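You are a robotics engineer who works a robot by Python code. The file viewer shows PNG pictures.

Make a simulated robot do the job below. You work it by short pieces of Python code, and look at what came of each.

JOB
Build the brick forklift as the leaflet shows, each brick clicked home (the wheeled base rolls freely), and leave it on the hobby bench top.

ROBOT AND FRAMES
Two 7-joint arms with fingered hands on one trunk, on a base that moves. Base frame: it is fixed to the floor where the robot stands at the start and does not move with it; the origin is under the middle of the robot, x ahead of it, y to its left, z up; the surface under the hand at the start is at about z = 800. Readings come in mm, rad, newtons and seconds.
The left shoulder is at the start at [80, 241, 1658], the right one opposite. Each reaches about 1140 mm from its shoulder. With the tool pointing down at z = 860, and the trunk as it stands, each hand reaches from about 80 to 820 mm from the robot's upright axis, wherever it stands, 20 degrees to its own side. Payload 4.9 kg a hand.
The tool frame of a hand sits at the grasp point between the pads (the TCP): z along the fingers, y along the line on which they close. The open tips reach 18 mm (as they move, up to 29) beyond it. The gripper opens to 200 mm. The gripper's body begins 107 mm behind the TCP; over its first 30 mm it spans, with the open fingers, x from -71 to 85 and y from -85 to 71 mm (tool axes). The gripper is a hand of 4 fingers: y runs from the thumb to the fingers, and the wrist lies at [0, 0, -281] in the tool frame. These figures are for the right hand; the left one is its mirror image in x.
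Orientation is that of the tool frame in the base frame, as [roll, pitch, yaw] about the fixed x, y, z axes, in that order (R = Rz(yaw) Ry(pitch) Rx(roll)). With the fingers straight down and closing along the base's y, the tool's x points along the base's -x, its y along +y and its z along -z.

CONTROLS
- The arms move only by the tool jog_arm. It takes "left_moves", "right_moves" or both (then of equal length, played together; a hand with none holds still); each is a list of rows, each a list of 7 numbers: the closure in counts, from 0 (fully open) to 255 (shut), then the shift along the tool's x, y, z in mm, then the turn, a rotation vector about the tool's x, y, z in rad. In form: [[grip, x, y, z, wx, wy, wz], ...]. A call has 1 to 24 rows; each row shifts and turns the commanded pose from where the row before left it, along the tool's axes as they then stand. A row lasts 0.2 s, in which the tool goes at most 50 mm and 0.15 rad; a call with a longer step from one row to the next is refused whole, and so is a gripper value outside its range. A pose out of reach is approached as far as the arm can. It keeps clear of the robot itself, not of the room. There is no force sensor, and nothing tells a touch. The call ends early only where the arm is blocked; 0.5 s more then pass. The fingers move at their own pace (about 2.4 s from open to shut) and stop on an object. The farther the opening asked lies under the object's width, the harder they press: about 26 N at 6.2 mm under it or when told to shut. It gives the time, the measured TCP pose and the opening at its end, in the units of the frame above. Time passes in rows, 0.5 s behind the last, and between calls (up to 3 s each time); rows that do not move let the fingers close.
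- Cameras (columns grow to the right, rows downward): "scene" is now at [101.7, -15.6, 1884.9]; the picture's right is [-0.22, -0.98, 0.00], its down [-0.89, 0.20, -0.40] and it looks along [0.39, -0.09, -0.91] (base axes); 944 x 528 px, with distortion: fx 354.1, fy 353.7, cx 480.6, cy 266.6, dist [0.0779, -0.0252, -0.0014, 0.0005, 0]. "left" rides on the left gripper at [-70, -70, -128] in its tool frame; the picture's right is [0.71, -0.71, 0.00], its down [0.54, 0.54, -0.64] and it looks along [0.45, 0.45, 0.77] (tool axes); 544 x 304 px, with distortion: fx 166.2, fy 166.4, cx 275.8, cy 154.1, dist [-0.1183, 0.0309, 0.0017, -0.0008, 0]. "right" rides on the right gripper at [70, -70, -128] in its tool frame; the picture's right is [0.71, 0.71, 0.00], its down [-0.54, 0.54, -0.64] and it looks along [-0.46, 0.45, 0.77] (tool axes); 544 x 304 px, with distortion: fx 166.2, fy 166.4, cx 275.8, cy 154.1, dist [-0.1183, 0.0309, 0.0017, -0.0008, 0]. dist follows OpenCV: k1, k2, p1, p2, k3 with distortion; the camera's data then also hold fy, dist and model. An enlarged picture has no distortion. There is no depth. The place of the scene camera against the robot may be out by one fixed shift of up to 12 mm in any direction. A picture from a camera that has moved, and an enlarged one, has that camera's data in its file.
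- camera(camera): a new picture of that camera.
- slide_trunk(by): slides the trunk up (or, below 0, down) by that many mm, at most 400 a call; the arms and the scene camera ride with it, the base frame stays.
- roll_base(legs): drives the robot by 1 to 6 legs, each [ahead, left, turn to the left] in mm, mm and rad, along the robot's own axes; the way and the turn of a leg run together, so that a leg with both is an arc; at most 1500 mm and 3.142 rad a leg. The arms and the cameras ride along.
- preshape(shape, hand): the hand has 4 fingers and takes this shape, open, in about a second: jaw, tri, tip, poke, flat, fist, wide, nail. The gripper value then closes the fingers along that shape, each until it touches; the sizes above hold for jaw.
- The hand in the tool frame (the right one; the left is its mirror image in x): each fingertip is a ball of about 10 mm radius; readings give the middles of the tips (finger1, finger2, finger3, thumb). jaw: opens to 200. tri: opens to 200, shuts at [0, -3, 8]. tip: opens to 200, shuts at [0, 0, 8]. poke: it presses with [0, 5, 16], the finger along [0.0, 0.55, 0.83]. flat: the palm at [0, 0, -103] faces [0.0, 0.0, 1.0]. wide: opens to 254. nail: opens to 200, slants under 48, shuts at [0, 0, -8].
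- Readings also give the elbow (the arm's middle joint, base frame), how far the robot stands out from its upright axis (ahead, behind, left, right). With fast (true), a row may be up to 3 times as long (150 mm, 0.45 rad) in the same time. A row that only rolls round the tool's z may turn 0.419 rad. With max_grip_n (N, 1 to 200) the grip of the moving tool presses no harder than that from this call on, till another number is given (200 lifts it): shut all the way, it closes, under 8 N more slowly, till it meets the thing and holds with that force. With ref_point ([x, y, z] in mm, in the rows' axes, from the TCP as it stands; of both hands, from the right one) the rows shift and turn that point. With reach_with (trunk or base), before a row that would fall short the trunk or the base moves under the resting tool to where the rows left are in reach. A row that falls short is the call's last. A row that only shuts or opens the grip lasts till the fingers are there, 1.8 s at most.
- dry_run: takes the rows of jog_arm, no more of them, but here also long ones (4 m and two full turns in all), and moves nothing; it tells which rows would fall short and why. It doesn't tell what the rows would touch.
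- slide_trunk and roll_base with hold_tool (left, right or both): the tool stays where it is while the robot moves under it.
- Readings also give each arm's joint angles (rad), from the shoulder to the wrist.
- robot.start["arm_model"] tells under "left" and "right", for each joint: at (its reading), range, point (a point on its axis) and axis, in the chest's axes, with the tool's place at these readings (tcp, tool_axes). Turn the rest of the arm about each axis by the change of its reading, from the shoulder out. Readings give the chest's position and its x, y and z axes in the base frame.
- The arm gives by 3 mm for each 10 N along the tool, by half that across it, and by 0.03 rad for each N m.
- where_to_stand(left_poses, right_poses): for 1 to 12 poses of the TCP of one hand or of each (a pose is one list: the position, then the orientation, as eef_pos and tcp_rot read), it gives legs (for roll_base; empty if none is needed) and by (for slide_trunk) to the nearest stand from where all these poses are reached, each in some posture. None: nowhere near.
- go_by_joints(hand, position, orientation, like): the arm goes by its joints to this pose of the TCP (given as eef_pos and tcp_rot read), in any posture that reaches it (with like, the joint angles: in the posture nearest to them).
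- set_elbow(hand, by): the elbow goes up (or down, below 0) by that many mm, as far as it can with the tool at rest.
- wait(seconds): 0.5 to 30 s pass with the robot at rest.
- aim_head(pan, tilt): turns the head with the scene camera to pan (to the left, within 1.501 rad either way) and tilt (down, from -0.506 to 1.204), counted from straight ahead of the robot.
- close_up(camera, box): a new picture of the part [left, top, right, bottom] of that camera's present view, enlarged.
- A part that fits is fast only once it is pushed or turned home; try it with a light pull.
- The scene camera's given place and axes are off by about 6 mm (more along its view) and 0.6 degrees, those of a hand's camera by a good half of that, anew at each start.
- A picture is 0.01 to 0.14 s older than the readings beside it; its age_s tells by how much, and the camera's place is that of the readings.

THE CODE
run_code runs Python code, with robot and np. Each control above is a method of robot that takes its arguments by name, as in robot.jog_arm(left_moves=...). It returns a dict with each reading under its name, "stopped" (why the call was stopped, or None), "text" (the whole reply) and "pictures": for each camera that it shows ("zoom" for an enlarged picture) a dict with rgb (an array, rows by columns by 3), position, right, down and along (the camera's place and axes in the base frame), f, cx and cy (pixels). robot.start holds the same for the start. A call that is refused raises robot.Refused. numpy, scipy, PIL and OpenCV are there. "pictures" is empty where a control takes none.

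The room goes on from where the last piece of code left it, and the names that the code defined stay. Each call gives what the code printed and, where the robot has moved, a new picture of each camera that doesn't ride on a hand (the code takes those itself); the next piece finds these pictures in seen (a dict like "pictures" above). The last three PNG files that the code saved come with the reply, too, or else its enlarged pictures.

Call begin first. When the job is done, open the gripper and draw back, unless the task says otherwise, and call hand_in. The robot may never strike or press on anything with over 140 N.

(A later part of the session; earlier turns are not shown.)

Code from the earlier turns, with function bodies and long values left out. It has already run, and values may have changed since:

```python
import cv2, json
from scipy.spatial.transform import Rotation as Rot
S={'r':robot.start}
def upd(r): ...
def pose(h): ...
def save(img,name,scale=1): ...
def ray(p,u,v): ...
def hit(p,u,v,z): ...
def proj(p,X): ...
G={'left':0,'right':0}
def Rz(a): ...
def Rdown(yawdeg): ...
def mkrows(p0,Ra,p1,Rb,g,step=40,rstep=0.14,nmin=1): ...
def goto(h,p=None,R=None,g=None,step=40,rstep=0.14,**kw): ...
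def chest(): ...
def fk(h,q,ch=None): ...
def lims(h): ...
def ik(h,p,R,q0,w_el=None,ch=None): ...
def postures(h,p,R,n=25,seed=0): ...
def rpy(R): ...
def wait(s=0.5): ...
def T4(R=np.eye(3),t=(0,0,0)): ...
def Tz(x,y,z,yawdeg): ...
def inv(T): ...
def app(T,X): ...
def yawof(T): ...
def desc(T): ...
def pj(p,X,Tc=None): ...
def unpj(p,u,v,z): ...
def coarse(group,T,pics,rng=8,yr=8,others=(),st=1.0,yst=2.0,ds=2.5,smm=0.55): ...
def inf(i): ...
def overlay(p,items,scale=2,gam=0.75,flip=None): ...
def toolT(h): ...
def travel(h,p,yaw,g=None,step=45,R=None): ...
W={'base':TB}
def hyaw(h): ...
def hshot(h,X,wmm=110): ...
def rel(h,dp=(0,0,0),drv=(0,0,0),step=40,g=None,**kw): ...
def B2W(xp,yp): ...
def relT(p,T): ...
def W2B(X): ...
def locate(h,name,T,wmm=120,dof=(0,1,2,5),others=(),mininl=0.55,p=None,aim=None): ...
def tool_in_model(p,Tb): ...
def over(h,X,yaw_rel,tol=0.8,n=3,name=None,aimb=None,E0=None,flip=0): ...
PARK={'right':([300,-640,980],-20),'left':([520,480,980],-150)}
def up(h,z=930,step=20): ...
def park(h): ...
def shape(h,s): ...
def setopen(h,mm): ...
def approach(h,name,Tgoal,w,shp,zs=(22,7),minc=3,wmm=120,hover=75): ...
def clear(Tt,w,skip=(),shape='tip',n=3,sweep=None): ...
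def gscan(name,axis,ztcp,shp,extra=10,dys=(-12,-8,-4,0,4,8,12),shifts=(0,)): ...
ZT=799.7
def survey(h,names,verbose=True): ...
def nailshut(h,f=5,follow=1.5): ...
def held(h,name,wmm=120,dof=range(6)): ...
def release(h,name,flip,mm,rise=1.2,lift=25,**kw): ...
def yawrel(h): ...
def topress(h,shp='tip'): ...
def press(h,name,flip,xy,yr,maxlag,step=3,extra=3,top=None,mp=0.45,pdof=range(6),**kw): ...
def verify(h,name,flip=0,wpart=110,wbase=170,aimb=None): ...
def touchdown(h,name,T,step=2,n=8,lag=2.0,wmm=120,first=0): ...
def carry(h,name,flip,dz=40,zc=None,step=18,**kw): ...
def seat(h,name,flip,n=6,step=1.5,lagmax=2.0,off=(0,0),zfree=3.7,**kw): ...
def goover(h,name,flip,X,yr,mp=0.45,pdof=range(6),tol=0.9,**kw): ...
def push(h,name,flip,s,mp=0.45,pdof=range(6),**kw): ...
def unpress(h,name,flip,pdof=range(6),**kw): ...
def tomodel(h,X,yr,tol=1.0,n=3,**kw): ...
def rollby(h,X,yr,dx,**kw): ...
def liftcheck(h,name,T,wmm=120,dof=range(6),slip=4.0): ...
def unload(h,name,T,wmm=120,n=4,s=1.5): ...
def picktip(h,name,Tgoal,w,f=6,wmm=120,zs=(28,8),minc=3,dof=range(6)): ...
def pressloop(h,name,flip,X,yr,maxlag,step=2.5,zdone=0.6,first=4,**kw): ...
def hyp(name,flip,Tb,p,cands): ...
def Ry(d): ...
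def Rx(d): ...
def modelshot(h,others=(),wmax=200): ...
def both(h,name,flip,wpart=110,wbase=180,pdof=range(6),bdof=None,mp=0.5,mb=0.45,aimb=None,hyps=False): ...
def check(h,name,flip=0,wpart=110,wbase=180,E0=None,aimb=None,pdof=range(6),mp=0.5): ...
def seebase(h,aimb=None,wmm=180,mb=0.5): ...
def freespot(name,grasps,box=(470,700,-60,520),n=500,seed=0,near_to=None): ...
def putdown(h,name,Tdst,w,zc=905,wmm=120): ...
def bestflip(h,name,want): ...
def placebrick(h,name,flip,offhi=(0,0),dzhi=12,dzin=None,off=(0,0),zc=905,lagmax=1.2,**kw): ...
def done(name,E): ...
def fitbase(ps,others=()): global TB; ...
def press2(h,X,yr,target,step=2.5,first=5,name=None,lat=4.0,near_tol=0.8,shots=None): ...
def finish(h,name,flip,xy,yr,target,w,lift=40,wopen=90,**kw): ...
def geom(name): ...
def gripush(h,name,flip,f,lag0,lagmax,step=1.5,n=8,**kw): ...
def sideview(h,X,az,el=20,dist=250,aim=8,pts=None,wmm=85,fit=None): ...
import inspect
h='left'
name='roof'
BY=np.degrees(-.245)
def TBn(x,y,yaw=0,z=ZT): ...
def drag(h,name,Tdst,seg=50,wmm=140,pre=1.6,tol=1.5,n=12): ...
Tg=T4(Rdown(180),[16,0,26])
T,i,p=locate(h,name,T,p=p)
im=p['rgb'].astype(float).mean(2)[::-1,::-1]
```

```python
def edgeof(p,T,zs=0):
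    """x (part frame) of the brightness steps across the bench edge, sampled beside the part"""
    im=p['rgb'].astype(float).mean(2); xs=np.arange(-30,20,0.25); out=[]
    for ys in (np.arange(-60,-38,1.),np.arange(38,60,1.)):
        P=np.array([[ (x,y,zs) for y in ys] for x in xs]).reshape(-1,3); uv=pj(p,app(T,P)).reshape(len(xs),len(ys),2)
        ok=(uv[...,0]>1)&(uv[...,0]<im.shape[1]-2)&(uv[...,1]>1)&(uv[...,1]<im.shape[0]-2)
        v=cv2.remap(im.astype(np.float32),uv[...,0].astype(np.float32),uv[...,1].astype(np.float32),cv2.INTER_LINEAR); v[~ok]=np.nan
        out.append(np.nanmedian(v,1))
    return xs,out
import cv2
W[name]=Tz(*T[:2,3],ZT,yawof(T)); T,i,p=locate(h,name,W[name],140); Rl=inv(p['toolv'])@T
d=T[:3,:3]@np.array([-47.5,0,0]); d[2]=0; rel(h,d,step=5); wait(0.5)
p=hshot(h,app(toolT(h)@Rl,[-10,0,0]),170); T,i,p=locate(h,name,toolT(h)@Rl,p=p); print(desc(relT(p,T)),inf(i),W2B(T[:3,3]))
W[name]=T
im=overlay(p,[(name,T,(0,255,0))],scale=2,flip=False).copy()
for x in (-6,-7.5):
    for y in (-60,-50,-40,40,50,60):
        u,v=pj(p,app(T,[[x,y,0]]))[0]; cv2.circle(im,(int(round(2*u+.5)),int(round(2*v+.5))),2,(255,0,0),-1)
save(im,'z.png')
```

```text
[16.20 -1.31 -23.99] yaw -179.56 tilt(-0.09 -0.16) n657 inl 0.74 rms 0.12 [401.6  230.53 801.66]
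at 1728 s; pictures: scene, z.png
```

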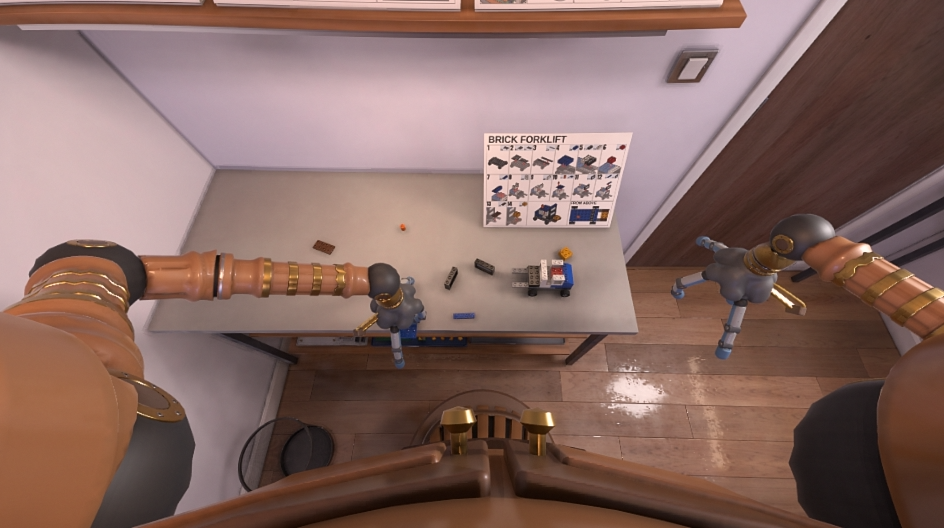

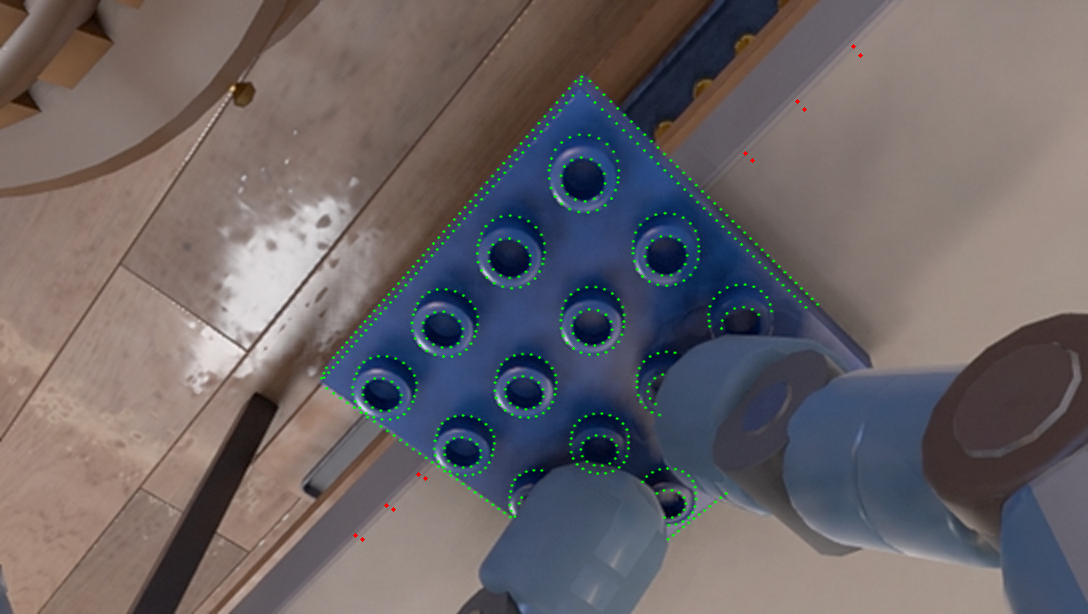

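```python
def edgepic(T,xs=(-6,-7.5)):
    p=hshot(h,app(T,[-10,0,0]),170); T,i,p=locate(h,name,T,p=p); print(desc(relT(p,T)),inf(i),W2B(T[:3,3]))
    im=overlay(p,[(name,T,(0,255,0))],scale=2,flip=False).copy()
    for x in xs:
        for y in (-60,-50,-40,40,50,60):
            u,v=pj(p,app(T,[[x,y,0]]))[0]; cv2.circle(im,(int(round(2*u+.5)),int(round(2*v+.5))),2,(255,0,0),-1)
    save(im,'z.png'); return T,p
d=T[:3,:3]@np.array([-1.8,0,0]); d[2]=0; rel(h,d,step=2); wait(0.5); T,i,p=locate(h,name,T,140)
rel(h,[0,0,5],step=1.5); rel(h,[0,0,20],step=6); wait(0.5); setopen(h,78)
T,p=edgepic(T); W[name]=T
```

```text
Traceback (most recent call last):
  File "code145", line 10, in <module>
    T,p=edgepic(T); W[name]=T
        ~~~~~~~^^^
  File "code145", line 2, in edgepic
    p=hshot(h,app(T,[-10,0,0]),170); T,i,p=locate(h,name,T,p=p); print(desc(relT(p,T)),inf(i),W2B(T[:3,3]))
                                           ~~~~~~^^^^^^^^^^^^^^
  File "code46", line 26, in locate
    save(overlay(p,[(name,T1,(255,0,0))],scale=2),'z.png'); raise Bad('bad fit %s %s'%(desc(T1),inf(i)))
                                                            ^^^^^^^^^^^^^^^^^^^^^^^^^^^^^^^^^^^^^^^^^^^^
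Bad: bad fit [443.64 126.13 802.85] yaw -15.06 tilt(-0.03 0.02) n907 inl 0.09 rms 0.19
at 1734 s; pictures: scene, z.png
```

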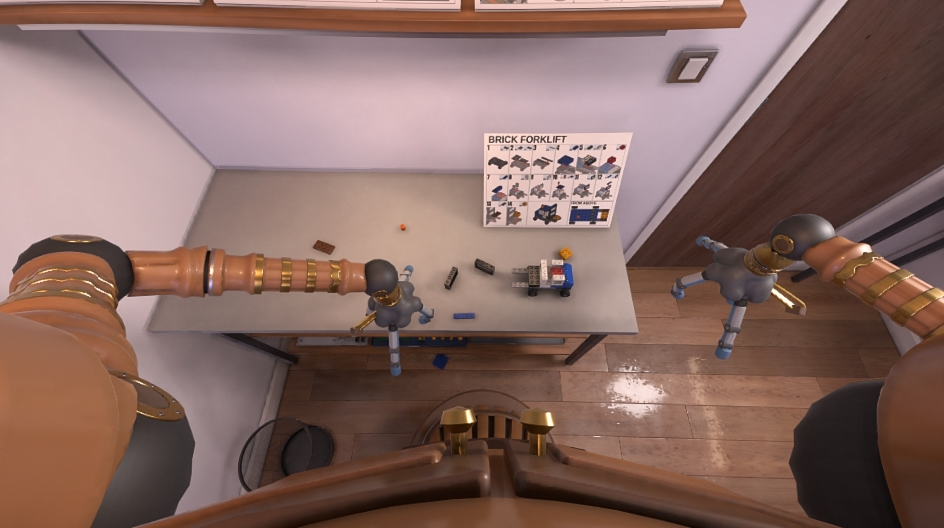

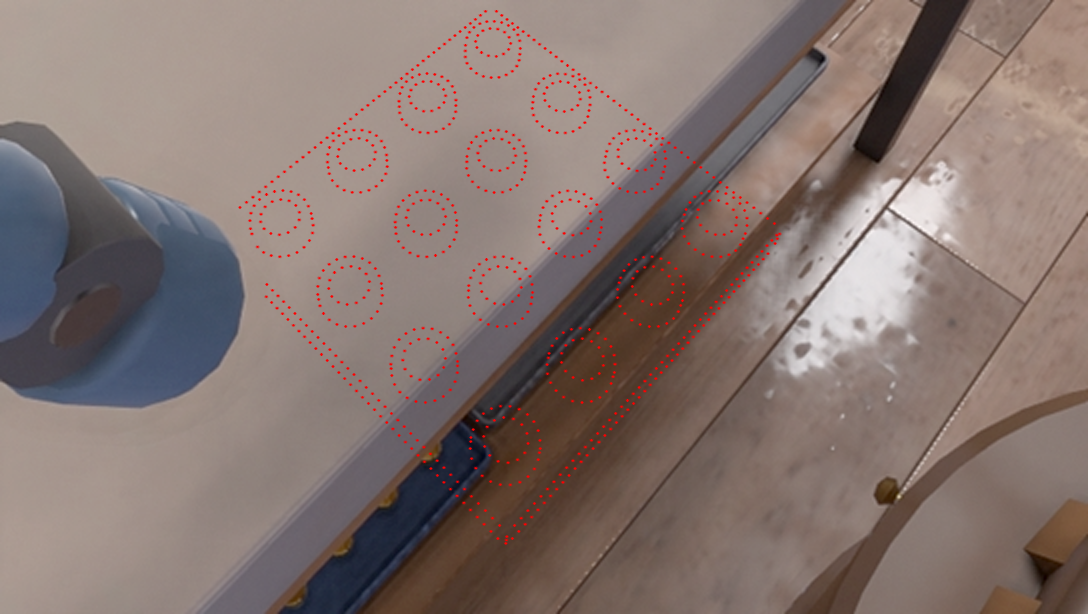

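```python
r=robot.close_up(camera='scene',box=[400,338,480,383]); z=r['pictures']['zoom']; save(z['rgb'],'z.png')
r=robot.camera(camera='scene'); ps=r['pictures']['scene']
X=hit(ps,440,361,5); print(X,W2B(X))
print({k:v for k,v in S['r'].items() if k not in('pictures','text')})
print(robot.start['text'][:3000])
for R_ in (Rdown(180),Rdown(-90)):
    r=robot.where_to_stand(left_poses=[[float(X[0]),float(X[1]),18.]+rpy(R_)]); print(r['text'])
```

```text
[523.05  82.77   5.  ] [487.35 207.17   5.  ]
{'stopped': None, 'time': 1734.4, 'left_eef_pos': [457.1, 121.0, 846.0], 'left_tcp_rot': [-3.139, -0.001, -0.255], 'left_opening': 76.7, 'left_shape': 'tip', 'left_fingertips': [[-146.1, 0.3, -13.2], [-0.5, 47.7, 8.0], [145.6, 0.4, -13.6], [-0.3, -48.4, 8.4]], 'left_joint angles': [1.005, 1.112, -2.436, 1.901, 0.733, -1.045, -0.236], 'left_elbow': [435.3, 466.9, 1362.6], 'right_eef_pos': [298.6, -640.3, 979.2], 'right_tcp_rot': [3.137, 0.0, 2.79], 'right_opening': 99.2, 'right_shape': 'tip', 'right_fingertips': [[146.3, 0.1, -13.4], [-0.2, 59.1, 7.5], [-146.2, 0.3, -13.0], [-0.2, -59.3, 8.0]], 'right_joint angles': [1.682, 1.23, -2.082, 1.88, 1.065, -1.222, -1.082], 'right_elbow': [-85.5, -656.9, 1419.6], 'trunk travel left (down, up)': [-606.0, 234.0], 'robot x, y, heading': [-2.0, 2.9, -0.236], 'stands out': [601.0, 300.0, 636.0, 744.0], 'chest position': [5.2, -3.2, 1588.2], 'chest axes': [[0.9713, -0.238, -0.0027], [0.238, 0.9713, 0.001], [0.0024, -0.0016, 1.0]], 'head pan, tilt': [0.0, 1.101]}
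time: 0.0
left_eef_pos: [626.7, 200.5, 1091.5]
left_tcp_rot: [-3.14, -0.003, 3.141]
left_opening: 199.8
left_shape: jaw
left_fingertips: [[-110.3, -0.7, 8.5], [0.4, 110.1, 7.3], [110.0, -0.4, 8.7], [0.1, -109.8, 8.7]]
left_joint angles: [-0.117, 0.253, 0.051, 1.759, -0.014, -2.009, 1.634]
left_elbow: [229.0, 224.1, 1236.3]
right_eef_pos: [545.2, -378.5, 1040.7]
right_tcp_rot: [3.141, -0.001, -3.142]
right_opening: 199.9
right_shape: jaw
right_fingertips: [[109.1, 0.2, 8.0], [0.6, 108.7, 8.0], [-109.5, 0.1, 7.8], [-0.5, -109.8, 7.3]]
right_joint angles: [0.105, 0.089, 0.199, 1.848, -0.017, -1.932, -1.88]
right_elbow: [159.1, -255.6, 1215.3]
trunk travel left (down, up): [-675.0, 165.0]
robot x, y, heading: [0.7, -0.4, -0.003]
stands out: [747.0, 300.0, 327.0, 500.0]
chest position: [5.8, -0.9, 1657.4]
chest axes: [[1.0, 0.0, -0.0034], [0.0, 1.0, 0.0005], [0.0034, -0.0005, 1.0]]
head pan, tilt: [-0.222, 1.15]
legs: [[75.0, 0.0, 0.0], [0.0, 0.0, -0.524]]
by: -600.0
legs: [[150.0, -75.0, 0.0], [0.0, 0.0, -0.262]]
by: -600.0
at 1734 s; pictures: scene, z.png
```

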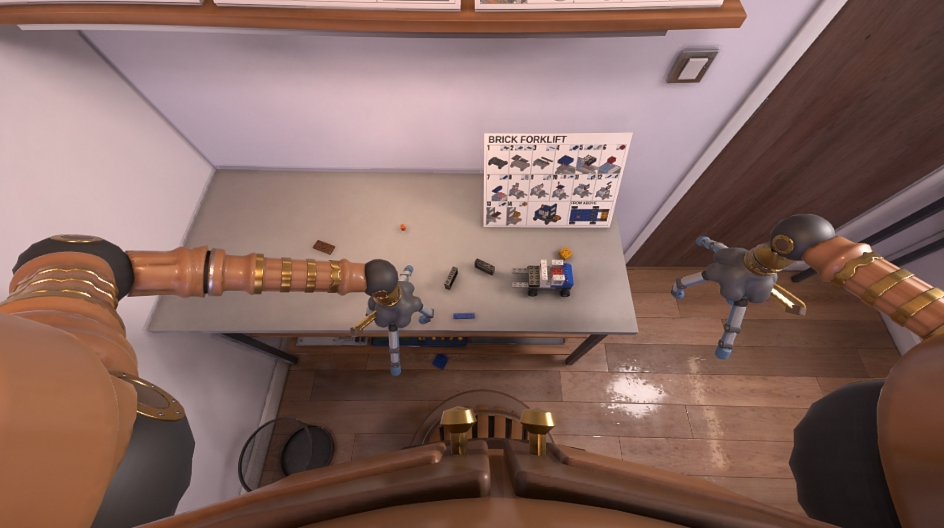

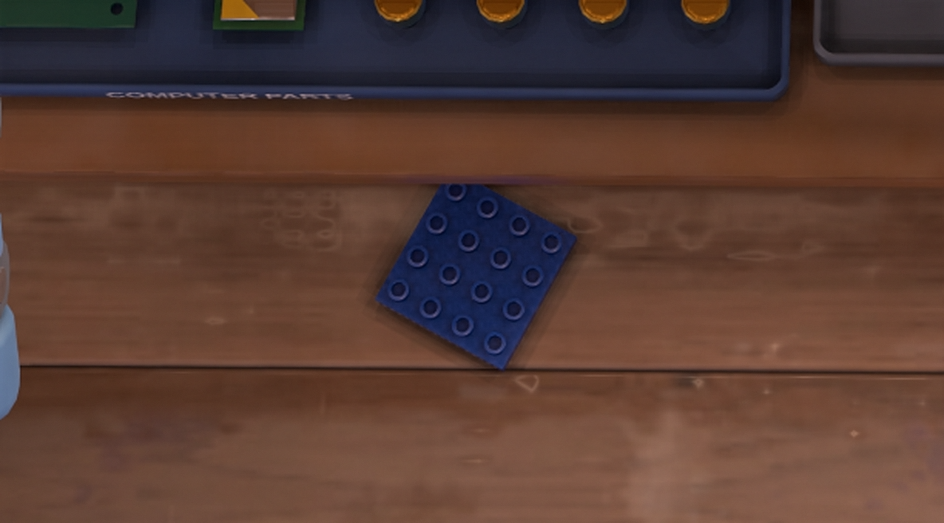

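```python
up(h,985)
ims=[]
for pan in (1.5,-1.5):
    r=upd(robot.aim_head(pan=pan,tilt=0.9)); ims.append(r['pictures']['scene']['rgb'] if 'scene' in r['pictures'] else robot.camera(camera='scene')['pictures']['scene']['rgb'])
upd(robot.aim_head(pan=0,tilt=1.1))
save(np.vstack(ims),'a.png')
ims=[]
for c in ('left','right'):
    q=robot.camera(camera=c)['pictures'][c]; ims.append(q['rgb']); print(c,q['position'],q['along'])
save(np.hstack(ims),'b.png')
for uv in [(570,364),(296,362),(440,353),(440,348)]:
    print(uv,W2B(hit(ps,*uv,0)))
print(W2B(np.array(ps['position'])))
```

```text
left [ 409.4  207.5 1115.5] [ 0.33 -0.55 -0.77]
right [ 210.  -681.3 1106.4] [ 0.59  0.27 -0.76]
(570, 364) [ 478.77 -444.96    0.  ]
(296, 362) [486.69 920.8    0.  ]
(440, 353) [528.42 210.16   0.  ]
(440, 348) [553.88 211.7    0.  ]
[ 106.25   -1.16 1819.3 ]
at 1743 s; pictures: scene, a.png, b.png
```

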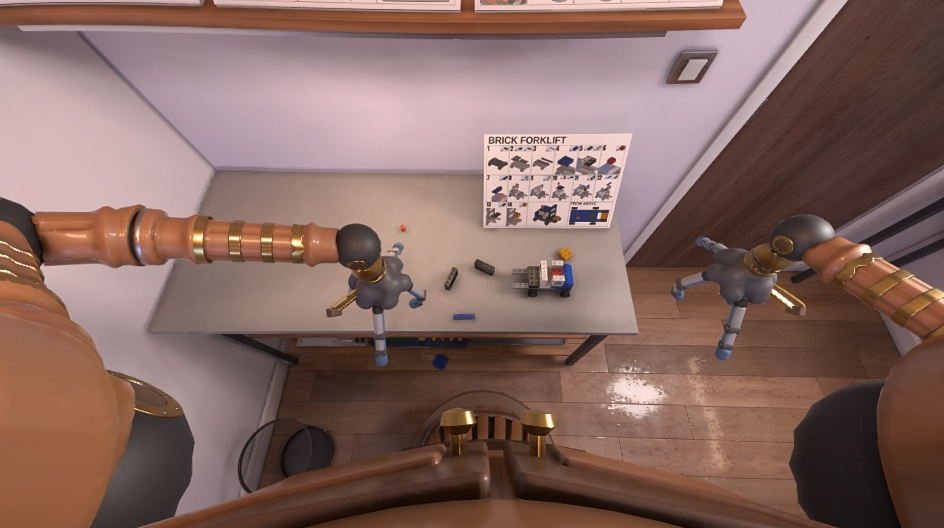

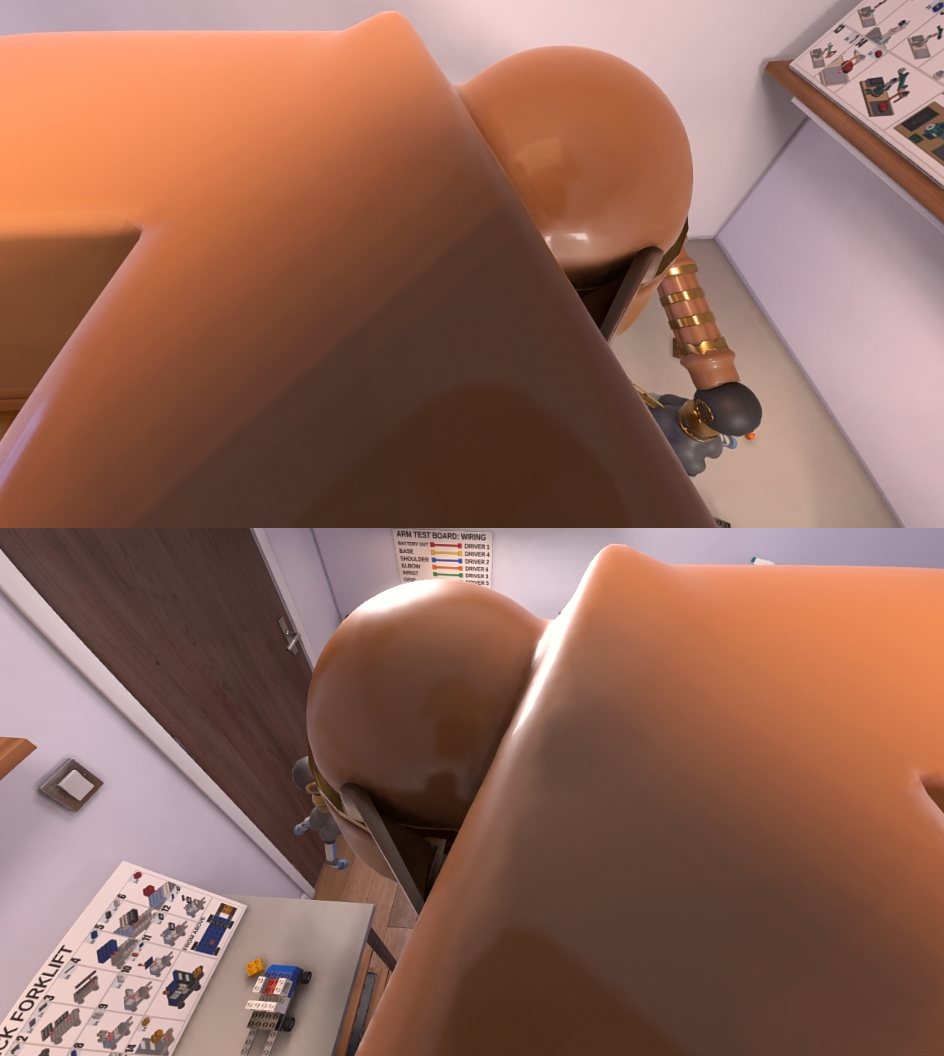

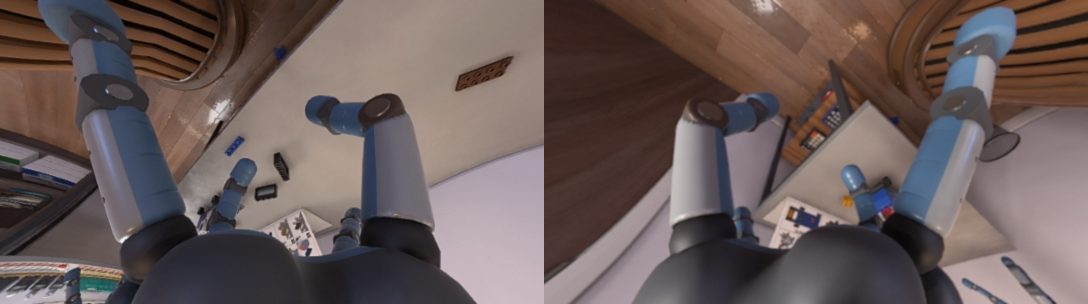

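```python
print(lims('right')[6],lims('left')[6])
pr=pose('right')[0]
for k in range(2): travel('right',pr,hyaw('right')-100)
X=B2W(330,560); travel('left',[X[0],X[1],1000],hyaw('left')-125); wait(0.5)
ims=[]
for c in ('left','right'):
    q=robot.camera(camera=c)['pictures'][c]; ims.append(cv2.resize(np.ascontiguousarray(q['rgb'][::-1,::-1]),None,fx=2,fy=2)); print(c,q['position'],q['along'],S['r'][c+'_joint angles']); S['q'+c]=q
save(np.vstack(ims),'b.png')
```

```text
[-3.  3.] [-3.  3.]
left [ 551.6  456.5 1129.6] [-0.64  0.05 -0.77] [1.517, 1.716, -2.564, 2.087, 1.063, -0.66, -3.004]
right [ 398.3 -630.2 1108.6] [-0.64 -0.06 -0.77] [1.799, 0.984, -1.916, 1.876, 0.904, -1.468, 2.248]
at 1754 s; pictures: scene, b.png
```

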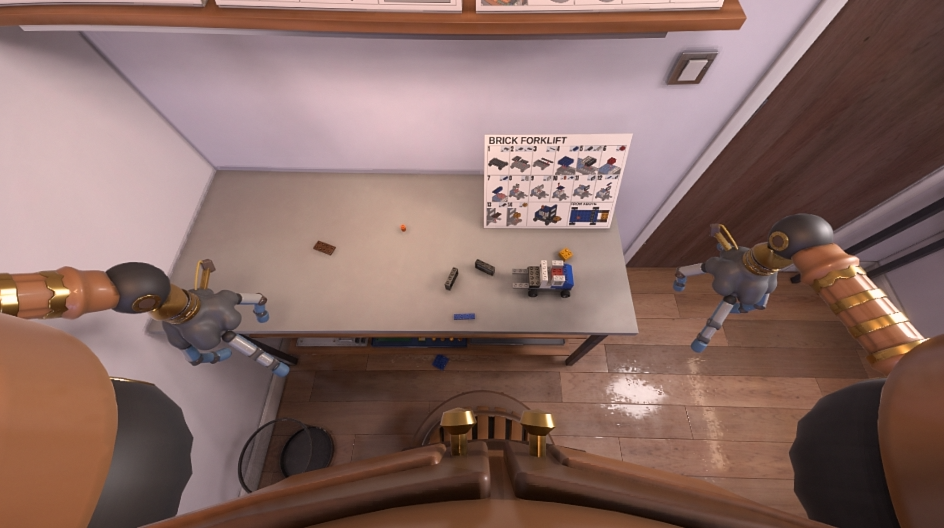

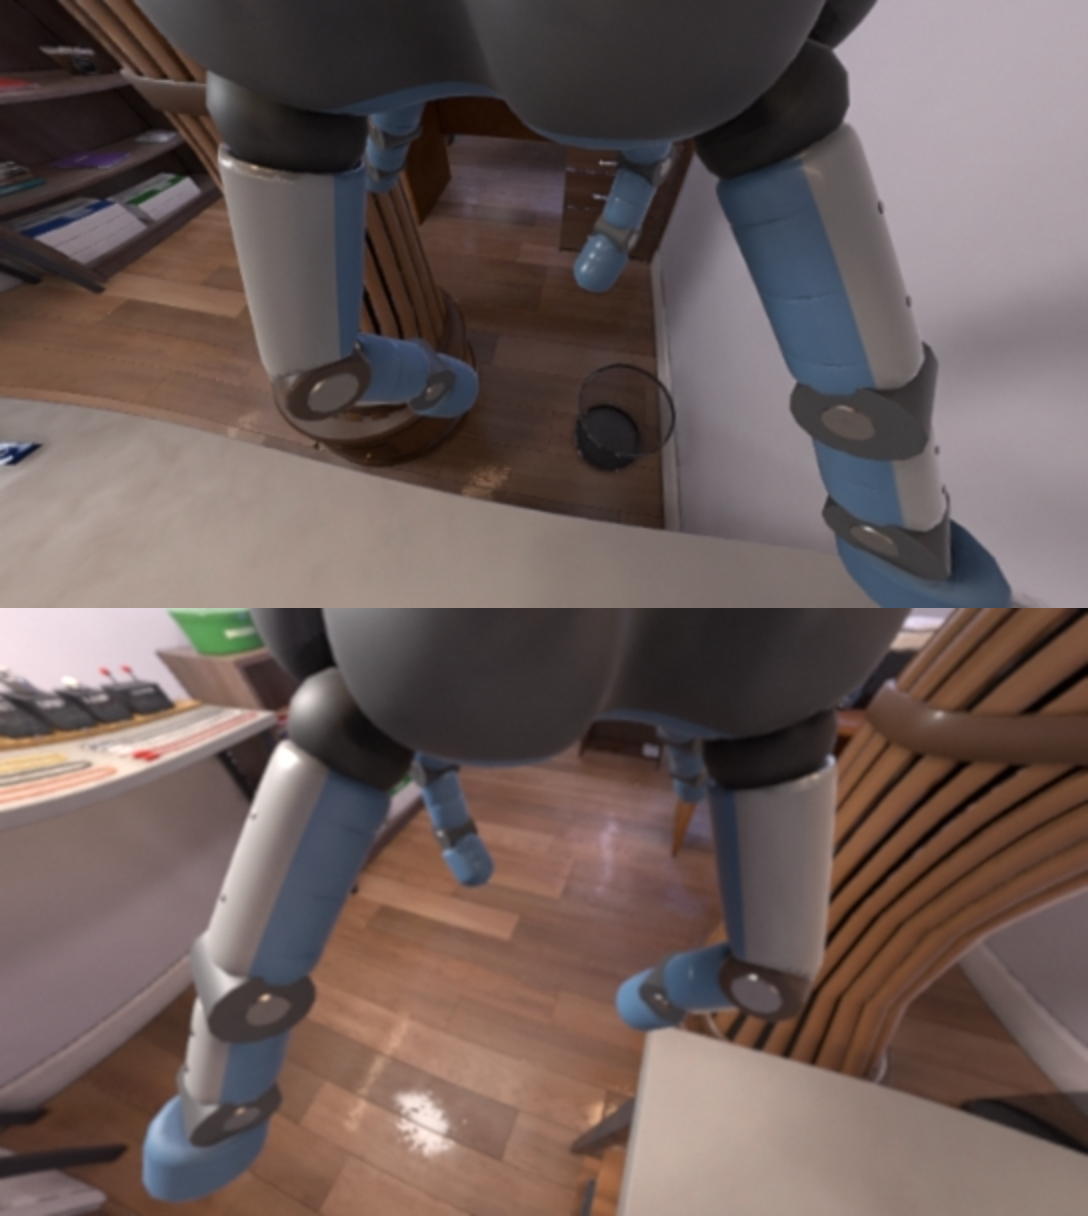

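```python
def fl(c,u,v,z=0):
    q=S['q'+c]; d=cv2.undistortPoints(np.array([[[543-u/2,303-v/2]]],float),np.array([[166.2,0,275.8],[0,166.4,154.1],[0,0,1]]),np.array([-0.1183,0.0309,0.0017,-0.0008,0]))[0,0]
    d=np.array(q['right'])*d[0]+np.array(q['down'])*d[1]+np.array(q['along']); o=np.array(q['position']); return W2B(o+d*(z-o[2])/d[2])
for c,u,v in [('left',420,222),('left',562,248),('left',650,262),('left',607,440),('left',662,450),('left',100,290),('right',676,247),('right',355,285)]: print(c,u,v,fl(c,u,v))
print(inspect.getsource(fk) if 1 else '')
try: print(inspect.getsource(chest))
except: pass
print(lims('left')); print(PARK)
am=robot.start['arm_model']['left']; print(am)
```

```text
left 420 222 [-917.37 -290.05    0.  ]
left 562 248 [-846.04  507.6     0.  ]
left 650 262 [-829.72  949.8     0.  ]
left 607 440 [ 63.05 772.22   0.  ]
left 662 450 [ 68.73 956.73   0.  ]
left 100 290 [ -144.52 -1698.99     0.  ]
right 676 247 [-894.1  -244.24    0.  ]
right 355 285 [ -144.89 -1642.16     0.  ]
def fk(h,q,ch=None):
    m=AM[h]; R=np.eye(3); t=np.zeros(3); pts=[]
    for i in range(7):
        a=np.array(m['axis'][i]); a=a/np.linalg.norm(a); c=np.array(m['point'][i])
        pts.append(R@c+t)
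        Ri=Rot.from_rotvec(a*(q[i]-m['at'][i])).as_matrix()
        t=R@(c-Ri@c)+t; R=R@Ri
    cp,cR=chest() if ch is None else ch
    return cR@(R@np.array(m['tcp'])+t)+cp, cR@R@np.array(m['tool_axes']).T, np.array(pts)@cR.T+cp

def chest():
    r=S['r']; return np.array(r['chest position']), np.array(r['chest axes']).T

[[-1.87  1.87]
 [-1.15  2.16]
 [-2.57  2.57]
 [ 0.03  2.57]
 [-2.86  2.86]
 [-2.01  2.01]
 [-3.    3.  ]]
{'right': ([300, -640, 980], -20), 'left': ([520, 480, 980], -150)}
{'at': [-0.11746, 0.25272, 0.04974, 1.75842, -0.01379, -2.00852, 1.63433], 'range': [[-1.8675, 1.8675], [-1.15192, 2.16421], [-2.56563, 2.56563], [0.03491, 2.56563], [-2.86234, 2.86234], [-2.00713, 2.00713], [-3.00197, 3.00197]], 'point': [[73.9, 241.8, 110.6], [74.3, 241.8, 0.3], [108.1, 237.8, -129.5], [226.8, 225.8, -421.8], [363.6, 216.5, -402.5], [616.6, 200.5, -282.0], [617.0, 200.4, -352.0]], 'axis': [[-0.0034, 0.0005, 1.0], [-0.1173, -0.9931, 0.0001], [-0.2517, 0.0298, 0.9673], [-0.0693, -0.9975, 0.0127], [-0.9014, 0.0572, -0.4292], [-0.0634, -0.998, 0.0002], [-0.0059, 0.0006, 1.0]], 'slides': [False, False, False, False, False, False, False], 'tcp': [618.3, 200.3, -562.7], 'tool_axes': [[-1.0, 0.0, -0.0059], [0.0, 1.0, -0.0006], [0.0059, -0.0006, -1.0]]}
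at 1754 s; pictures: none, as the robot has not moved
```

```python
X=B2W(400,400); p0=pose('left')[0]
for k in (1,2): travel('left',p0+(np.array([X[0],X[1],1000])-p0)*k/2,hyaw('left')+ (215/2))
p0=pose('right')[0]; X=B2W(200,-620)
for k in (1,2): travel('right',p0+(np.array([X[0],X[1],1000])-p0)*k/2,hyaw('right')+90)
print(hyaw('left'),S['r']['left_joint angles'],S['r']['right_joint angles'],S['r']['stands out'])
r=upd(robot.roll_base(legs=[[-400,0,0]])); print(r['stopped'],r['robot x, y, heading'])
r=upd(robot.slide_trunk(by=-300)); print(r['stopped'],r['chest position'],r['left_eef_pos'])
r=upd(robot.aim_head(pan=0.15,tilt=0.95))
```

```text
-104.42699839232039 [1.677, 1.119, -2.149, 2.183, 0.871, -1.421, 0.686] [1.85, 1.731, -2.567, 2.094, 1.114, -0.654, -0.606] [498.0, 300.0, 726.0, 752.0]
None [-378.5, 96.7, -0.249]
None [-380.9, 93.4, 1285.1] [105.1, 382.2, 699.7]
at 1774 s; pictures: scene
```

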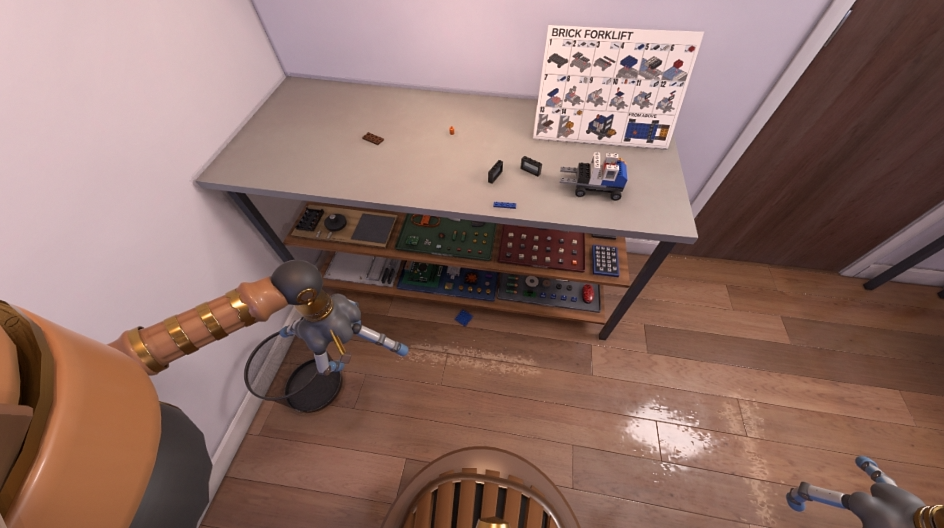

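```python
pa=robot.close_up(camera='scene',box=[400,235,540,335])['pictures']['zoom']
r=upd(robot.slide_trunk(by=-300)); print(r['stopped'],r['chest position'],r['left_eef_pos'],r['trunk travel left (down, up)'])
r=upd(robot.aim_head(pan=0.15,tilt=0.8)); pf=robot.camera(camera='scene')['pictures']['scene']
X=B2W(487,207); u,v=proj(pf,np.array([X[0],X[1],5.]))[:2]; print(u,v)
pb=robot.close_up(camera='scene',box=[int(u-90),int(v-110),int(u+90),int(v+25)])['pictures']['zoom']
save(pa['rgb'],'a.png'); save(pb['rgb'],'b.png'); print(pa['rgb'].shape,pb['rgb'].shape)
```

```text
None [-380.6, 92.8, 986.6] [105.2, 382.5, 400.3] [-3.0, 837.0]
Traceback (most recent call last):
  File "code151", line 4, in <module>
    X=B2W(487,207); u,v=proj(pf,np.array([X[0],X[1],5.]))[:2]; print(u,v)
                    ^^^
ValueError: not enough values to unpack (expected 2, got 1)
at 1780 s; pictures: scene, 3233_zoom.png
```

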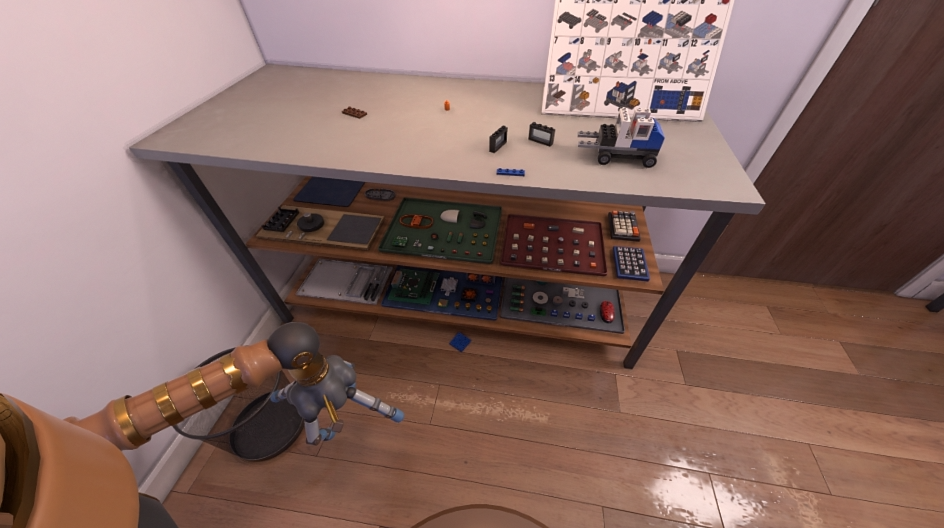

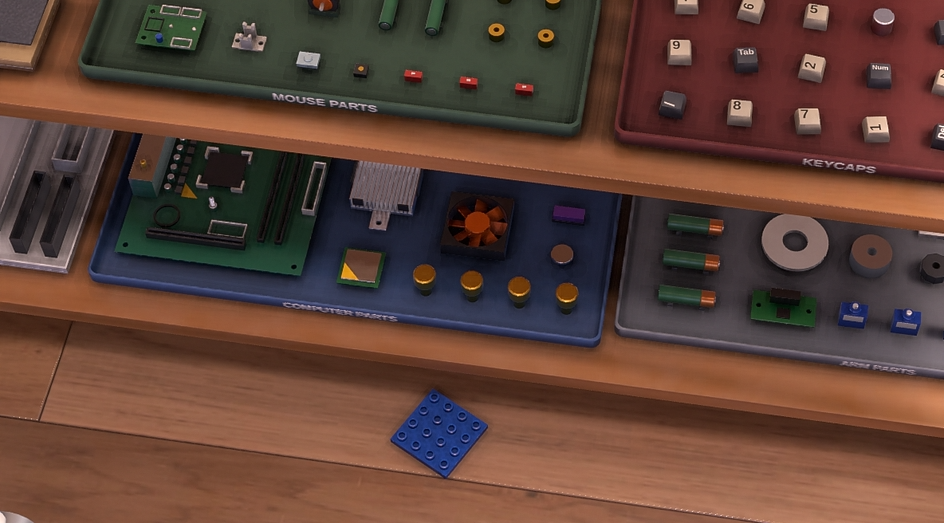

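```python
pb=robot.close_up(camera='scene',box=[380,255,540,365])['pictures']['zoom']; save(pb['rgb'],'b.png')
def line(p,u,v):
    o=W2B(np.array(p['position'])); e=W2B(np.array(p['position'])+ray(p,u,v)); d=e-o; return o[[0,2]],d[[0,2]]/np.linalg.norm(d[[0,2]])
def tri(obs):
    A=[];b=[]
    for p_,u,v in obs:
        o,d=line(p_,u,v); n=np.array([-d[1],d[0]]); A.append(n); b.append(n@o)
    x=np.linalg.lstsq(np.array(A),np.array(b),rcond=None)[0]; return x,np.array(A)@x-b
print('lower',tri([(pa,472,372),(pf,460,327),(ps,440,353)]))
print('upper',tri([(pa,472,176),(pf,460,275),(ps,440,337)]))
print('plate',tri([(pa,439,434),(pf,460,342),(ps,440,361)]),W2B(hit(pa,439,434,6)),W2B(hit(pf,460,342,6)))
cs=[hit(pa,u,v,6.4) for u,v in [(435,389),(488,426),(444,476),(391,439)]]; print(np.array([W2B(c) for c in cs]))
```

```text
lower (array([510.82,  79.95]), array([-3.77,  2.88,  0.93]))
upper (array([503.94, 391.42]), array([-4.78,  3.52,  1.36]))
plate (array([487.66,   4.27]), array([-0.6 ,  0.46,  0.15])) [487.46 208.4    6.  ] [486.06 210.54   6.  ]
[[532.64 220.19   6.4 ]
 [501.94 165.3    6.4 ]
 [446.35 196.5    6.4 ]
 [475.79 250.84   6.4 ]]
at 1780 s; pictures: b.png
```

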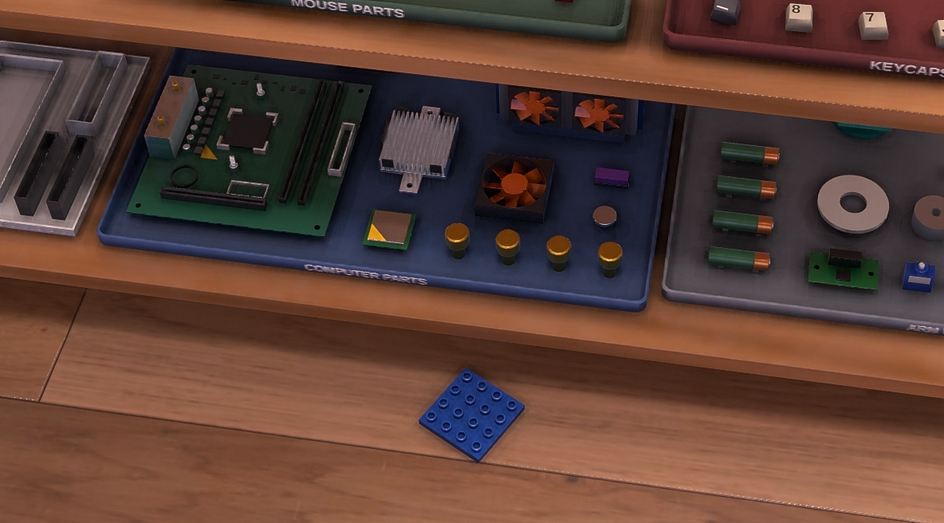

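```python
def R2W(x,y,z):
    X,Y,th=S['r']['robot x, y, heading']; return np.array([X,Y,0])+Rz(th)@np.array([x,y,z],float)
def Rtilt(yaw,tilt,az):
    a=np.radians(az); ax=np.array([np.sin(a),-np.cos(a),0]); return Rot.from_rotvec(ax*np.radians(tilt)).as_matrix()@Rdown(yaw)
RT=Rtilt(BY-90,45,BY); print(RT)
q=np.array(S['r']['left_joint angles'])
for P,R_ in [((480,320,300),Rdown(BY-90)),((500,300,130),RT),((588,300,30),RT),((458,300,30),RT),((420,300,26),Rdown(BY-90))]:
    q,e,pts=ik(h,R2W(*P),R_,q); print(P,q,round(e,1),[np.round(Rz(.249)@(pts[k]-R2W(0,0,0))) for k in (1,3,5)])
p0,Ra=pose(h); rows=mkrows(p0,Ra,R2W(480,320,300),Rdown(BY-90),G[h],400,1)+mkrows(R2W(480,320,300),Rdown(BY-90),R2W(500,300,130),RT,G[h],400,1)+mkrows(R2W(500,300,130),RT,R2W(588,300,30),RT,G[h],400,1)+mkrows(R2W(588,300,30),RT,R2W(458,300,30),RT,G[h],400,1)
print(robot.dry_run(left_moves=rows)['text'])
```

```text
[[ 0.24  0.69  0.69]
 [ 0.97 -0.17 -0.17]
 [-0.    0.71 -0.71]]
(480, 320, 300) [ 1.4   0.9  -2.1   1.86  0.77 -1.37  0.74] 0.0 [array([ 73., 238., 987.]), array([165., 566., 694.]), array([480., 320., 581.])]
(500, 300, 130) [ 1.84  0.6  -2.56  1.44 -0.59 -0.46  1.36] 7.9 [array([ 73., 238., 987.]), array([ 37., 459., 598.]), array([312., 303., 330.])]
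(588, 300, 30) [ 1.29  0.35 -1.97  0.8  -1.21 -0.23  1.95] 0.0 [array([ 73., 238., 987.]), array([149., 359., 561.]), array([390., 299., 229.])]
(458, 300, 30) [ 1.86  0.43 -2.56  1.02 -1.31 -0.31  2.02] 10.9 [array([ 73., 238., 987.]), array([ 52., 393., 566.]), array([270., 304., 224.])]
(420, 300, 26) [ 1.66  0.34 -2.09  1.15  0.35 -1.01  0.26] 0.0 [array([ 73., 238., 987.]), array([ 98., 371., 559.]), array([420., 300., 307.])]
left hand would fall short: row 2, 4 (row 2: joint 1, 3 at its end (1 is at the shoulder); short by 18.0 mm and 0.087 rad; another posture of the arm reaches the last pose; with reach_with the robot looks for a place from which the rows are in reach)
left fingertips at the last pose, as now bent (base frame): [[96.0, 135.0, 38.0], [179.0, 265.0, 58.0], [167.0, 419.0, 39.0], [113.0, 282.0, -10.0]]
at 1780 s; pictures: scene
```

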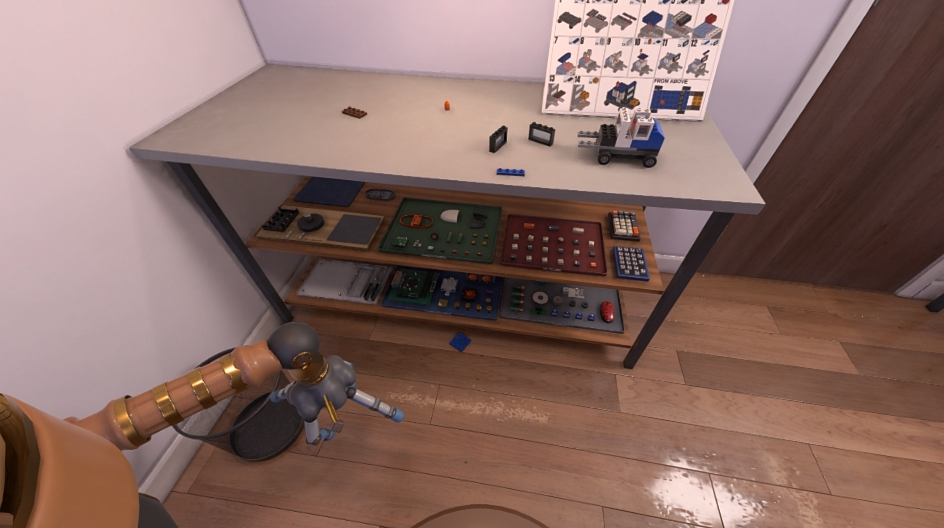

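```python
def rf(X): return np.round(Rz(-S['r']['robot x, y, heading'][2])@(X-R2W(0,0,0)))
for P,R_ in [((540,300,150),RT),((600,300,30),RT),((470,300,30),RT),((420,300,26),Rdown(BY-90))]:
    print(P)
    for m,q,el in postures(h,R2W(*P),R_,n=20)[:4]: print('  ',round(m,2),q,rf(el))
```

```text
(540, 300, 150)
   0.85 [ 0.43 -0.3  -0.12  1.46  0.44 -0.45 -0.65] [ -7. 195. 547.]
   0.83 [-0.29 -0.32  0.31  1.46  0.18 -0.38 -0.09] [-21. 280. 550.]
   0.82 [ 0.85 -0.33 -0.37  1.46  0.53 -0.52 -0.92] [ 14. 146. 551.]
   0.8 [ 1.02 -0.36 -0.45  1.46  0.56 -0.56 -1.04] [ 27. 125. 555.]
(600, 300, 30)
   0.73 [-0.86  0.12  1.3   0.77 -1.92  0.24  1.53] [145. 217. 544.]
   0.73 [-0.38  0.05  0.64  0.77  1.28 -0.16 -1.48] [137. 239. 542.]
   0.73 [-0.93  0.18  1.54  0.77  1.15 -0.3  -1.71] [157. 197. 547.]
   0.73 [-0.06  0.05  0.27  0.77  1.29 -0.14 -1.45] [135. 245. 542.]
(470, 300, 30)
   0.91 [ 0.07 -0.24  0.12  1.05  1.37 -0.16 -1.48] [  8. 238. 543.]
   0.9 [ 0.71 -0.25 -0.22  1.05  1.27 -0.32 -1.66] [ 27. 185. 543.]
   0.88 [-0.45 -0.28  0.38  1.05  0.83 -0.02 -0.69] [  5. 288. 546.]
   0.88 [-0.46 -0.28  0.39  1.05  0.69 -0.01 -0.56] [  5. 289. 546.]
(420, 300, 26)
   0.93 [-0.47 -0.09  0.56  1.15  0.06 -1.08 -0.1 ] [ 78. 260. 538.]
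   0.93 [ 0.64 -0.08 -0.4   1.15 -0.04 -1.08 -0.22] [ 84. 225. 538.]
   0.93 [ 0.36 -0.08 -0.16  1.15 -0.01 -1.08 -0.19] [ 82. 234. 538.]
   0.93 [ 0.01 -0.08  0.14  1.15  0.01 -1.08 -0.16] [ 80. 244. 538.]
at 1780 s; pictures: none, as the robot has not moved
```

```python
def dry(h,seq,step=60):
    p0,Ra=pose(h); rows=[]
    for P,R_ in seq: rows+=mkrows(p0,Ra,np.array(P,float),R_,G[h],step,0.5); p0,Ra=np.array(P,float),R_
    r=robot.dry_run(**{h+'_moves':rows}); print(len(rows),r['text'][:400])
dry(h,[(R2W(570,300,300),Rdown(BY-90)),(R2W(590,300,130),RT),(R2W(620,300,30),RT),(R2W(540,300,30),RT),(R2W(540,300,70),RT),(R2W(540,300,26),Rdown(BY-90)),(R2W(420,300,26),Rdown(BY-90))],step=80)
```

```text
15 every row is in reach
left fingertips at the last pose, as now bent (base frame): [[68.0, 143.0, 38.0], [150.0, 273.0, 17.0], [139.0, 426.0, 38.0], [57.0, 296.0, 17.0]]
at 1780 s; pictures: scene
```

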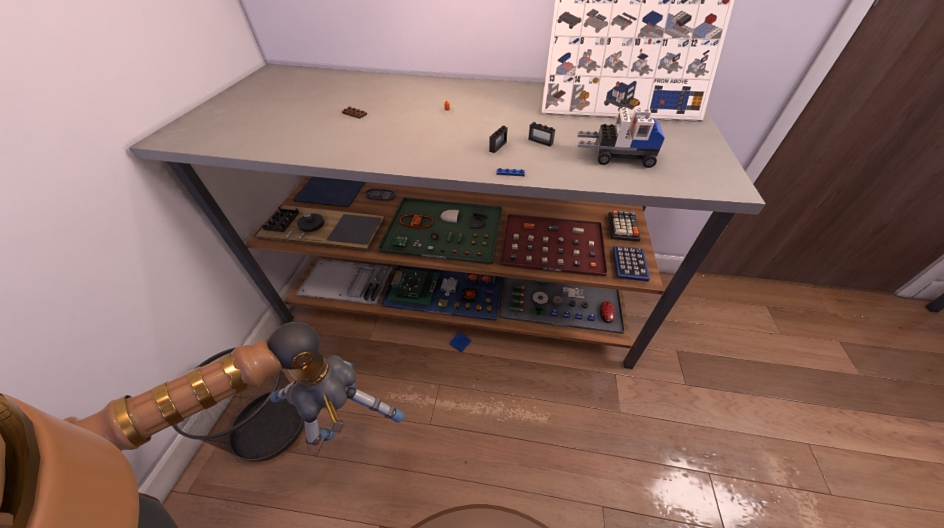

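```python
setopen(h,5)
goto(h,R2W(570,300,300),Rdown(BY-90),step=30); goto(h,R2W(565,300,100),RT,step=20); print(S['r']['left_joint angles'],rf(np.array(S['r']['left_elbow'])),rf(pose(h)[0]))
x,y,th=S['r']['robot x, y, heading']; d=Rz(-th)@(np.array([*B2W(-152,-100)[:2],0])-np.array([x,y,0])); print(d)
r=upd(robot.roll_base(legs=[[float(d[0]),float(d[1]),0]])); print(r['stopped'],W2B(np.array([*r['robot x, y, heading'][:2],0])),W2B(pose(h)[0]))
upd(robot.aim_head(pan=0.3,tilt=1.1))
# plate pose from the scene picture
c=np.mean(cs,0); yaw=np.degrees(np.arctan2(*(cs[0]-cs[3]+cs[1]-cs[2])[1::-1])); W['roof']=Tz(c[0],c[1],0,yaw); print(desc(W['roof']))
p=hshot(h,app(W['roof'],[0,0,5]),220); save(overlay(p,[('roof',W['roof'],(255,0,0))],scale=2),'z.png')
```

```text
[1.775, 0.445, -2.354, 1.243, -0.579, -0.347, 1.225] [ 72. 404. 570.] [567. 300. 100.]
[ 239.45 -100.95    0.  ]
None [-155.15 -101.77    0.  ] [415.65 198.55  99.6 ]
[525.07 83.34 0.00] yaw -42.85 tilt(0.00 -0.00)
at 1791 s; pictures: scene, z.png
```

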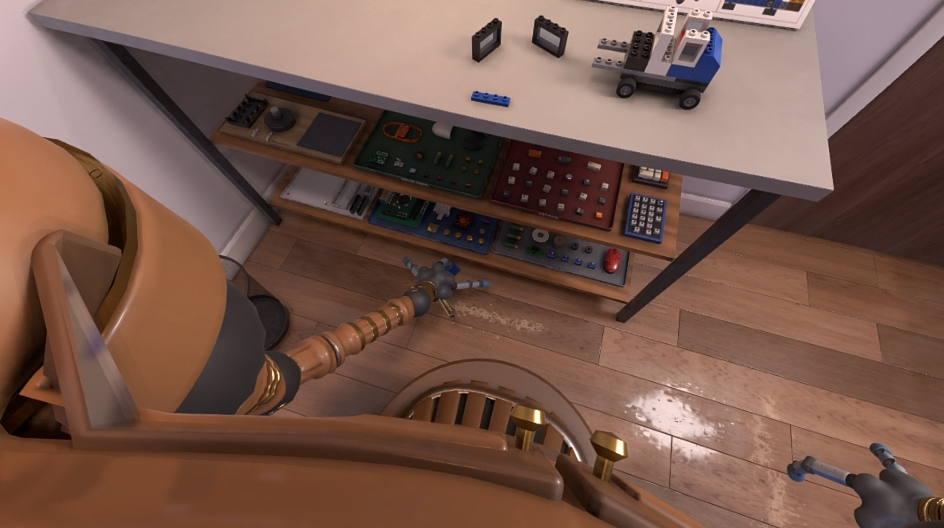

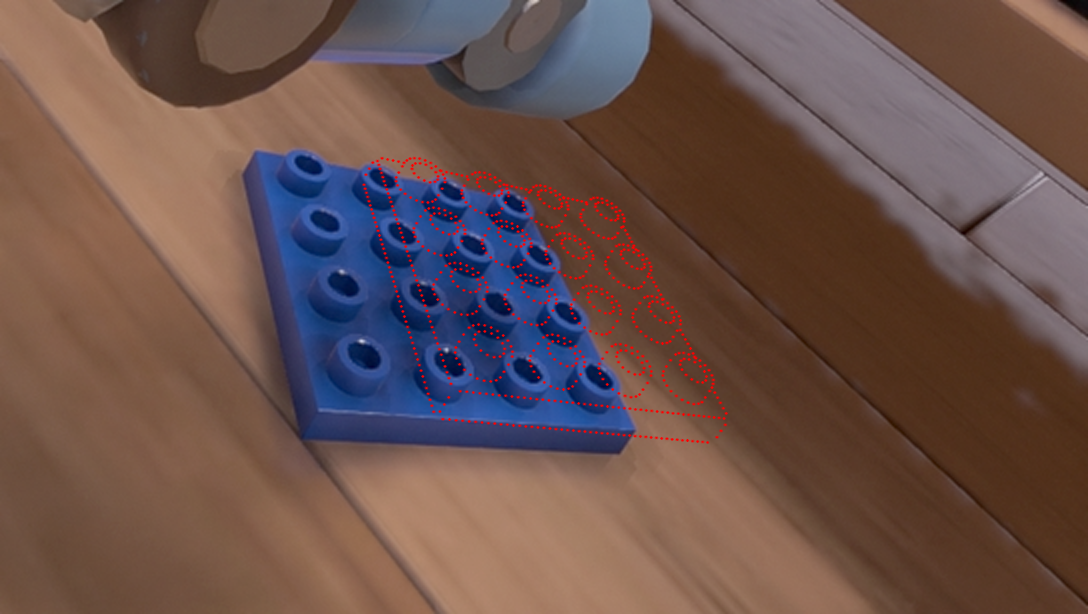

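```python
name='roof'
cs2=[unpj(p,543-u/2,306-v/2,6.4) for u,v in [(253,151),(318,409),(634,431)]]; print([W2B(c) for c in cs2])
c=(cs2[0]+cs2[2])/2; T=Tz(c[0],c[1],0,yawof(W[name]))
T,sc=coarse(name,T,p,rng=9,yr=4,smm=0.45); T,i,p=locate(h,name,T,p=p); W[name]=T; print(desc(T),inf(i),W2B(T[:3,3]))
for s in [(16,16),(-16,16),(-16,-16),(16,-16)]: print(s,W2B(app(T,[*s,0])))
q=robot.camera(camera='left')['pictures']['left']; save(cv2.resize(np.ascontiguousarray(q['rgb'][::-1,::-1]),None,fx=2,fy=2),'a.png'); S['qleft']=q
save(overlay(p,[(name,T,(0,255,0))],scale=1),'z.png'); print(S['r']['left_fingertips'])
```

```text
[array([448.51, 258.6 ,   6.4 ]), array([420.05, 202.21,   6.4 ]), array([475.74, 173.08,   6.4 ])]
[500.64 97.20 0.77] yaw -41.27 tilt(0.00 0.00) n887 inl 0.80 rms 0.14 [462.11 215.73   0.77]
(16, 16) [483.66 222.64   0.77]
(-16, 16) [455.21 237.28   0.77]
(-16, -16) [440.56 208.83   0.77]
(16, -16) [469.02 194.19   0.77]
[[-143.6, -0.1, -11.1], [0.5, 11.8, 8.4], [145.6, 0.4, -13.6], [0.1, -12.4, 10.1]]
at 1791 s; pictures: a.png, z.png
```

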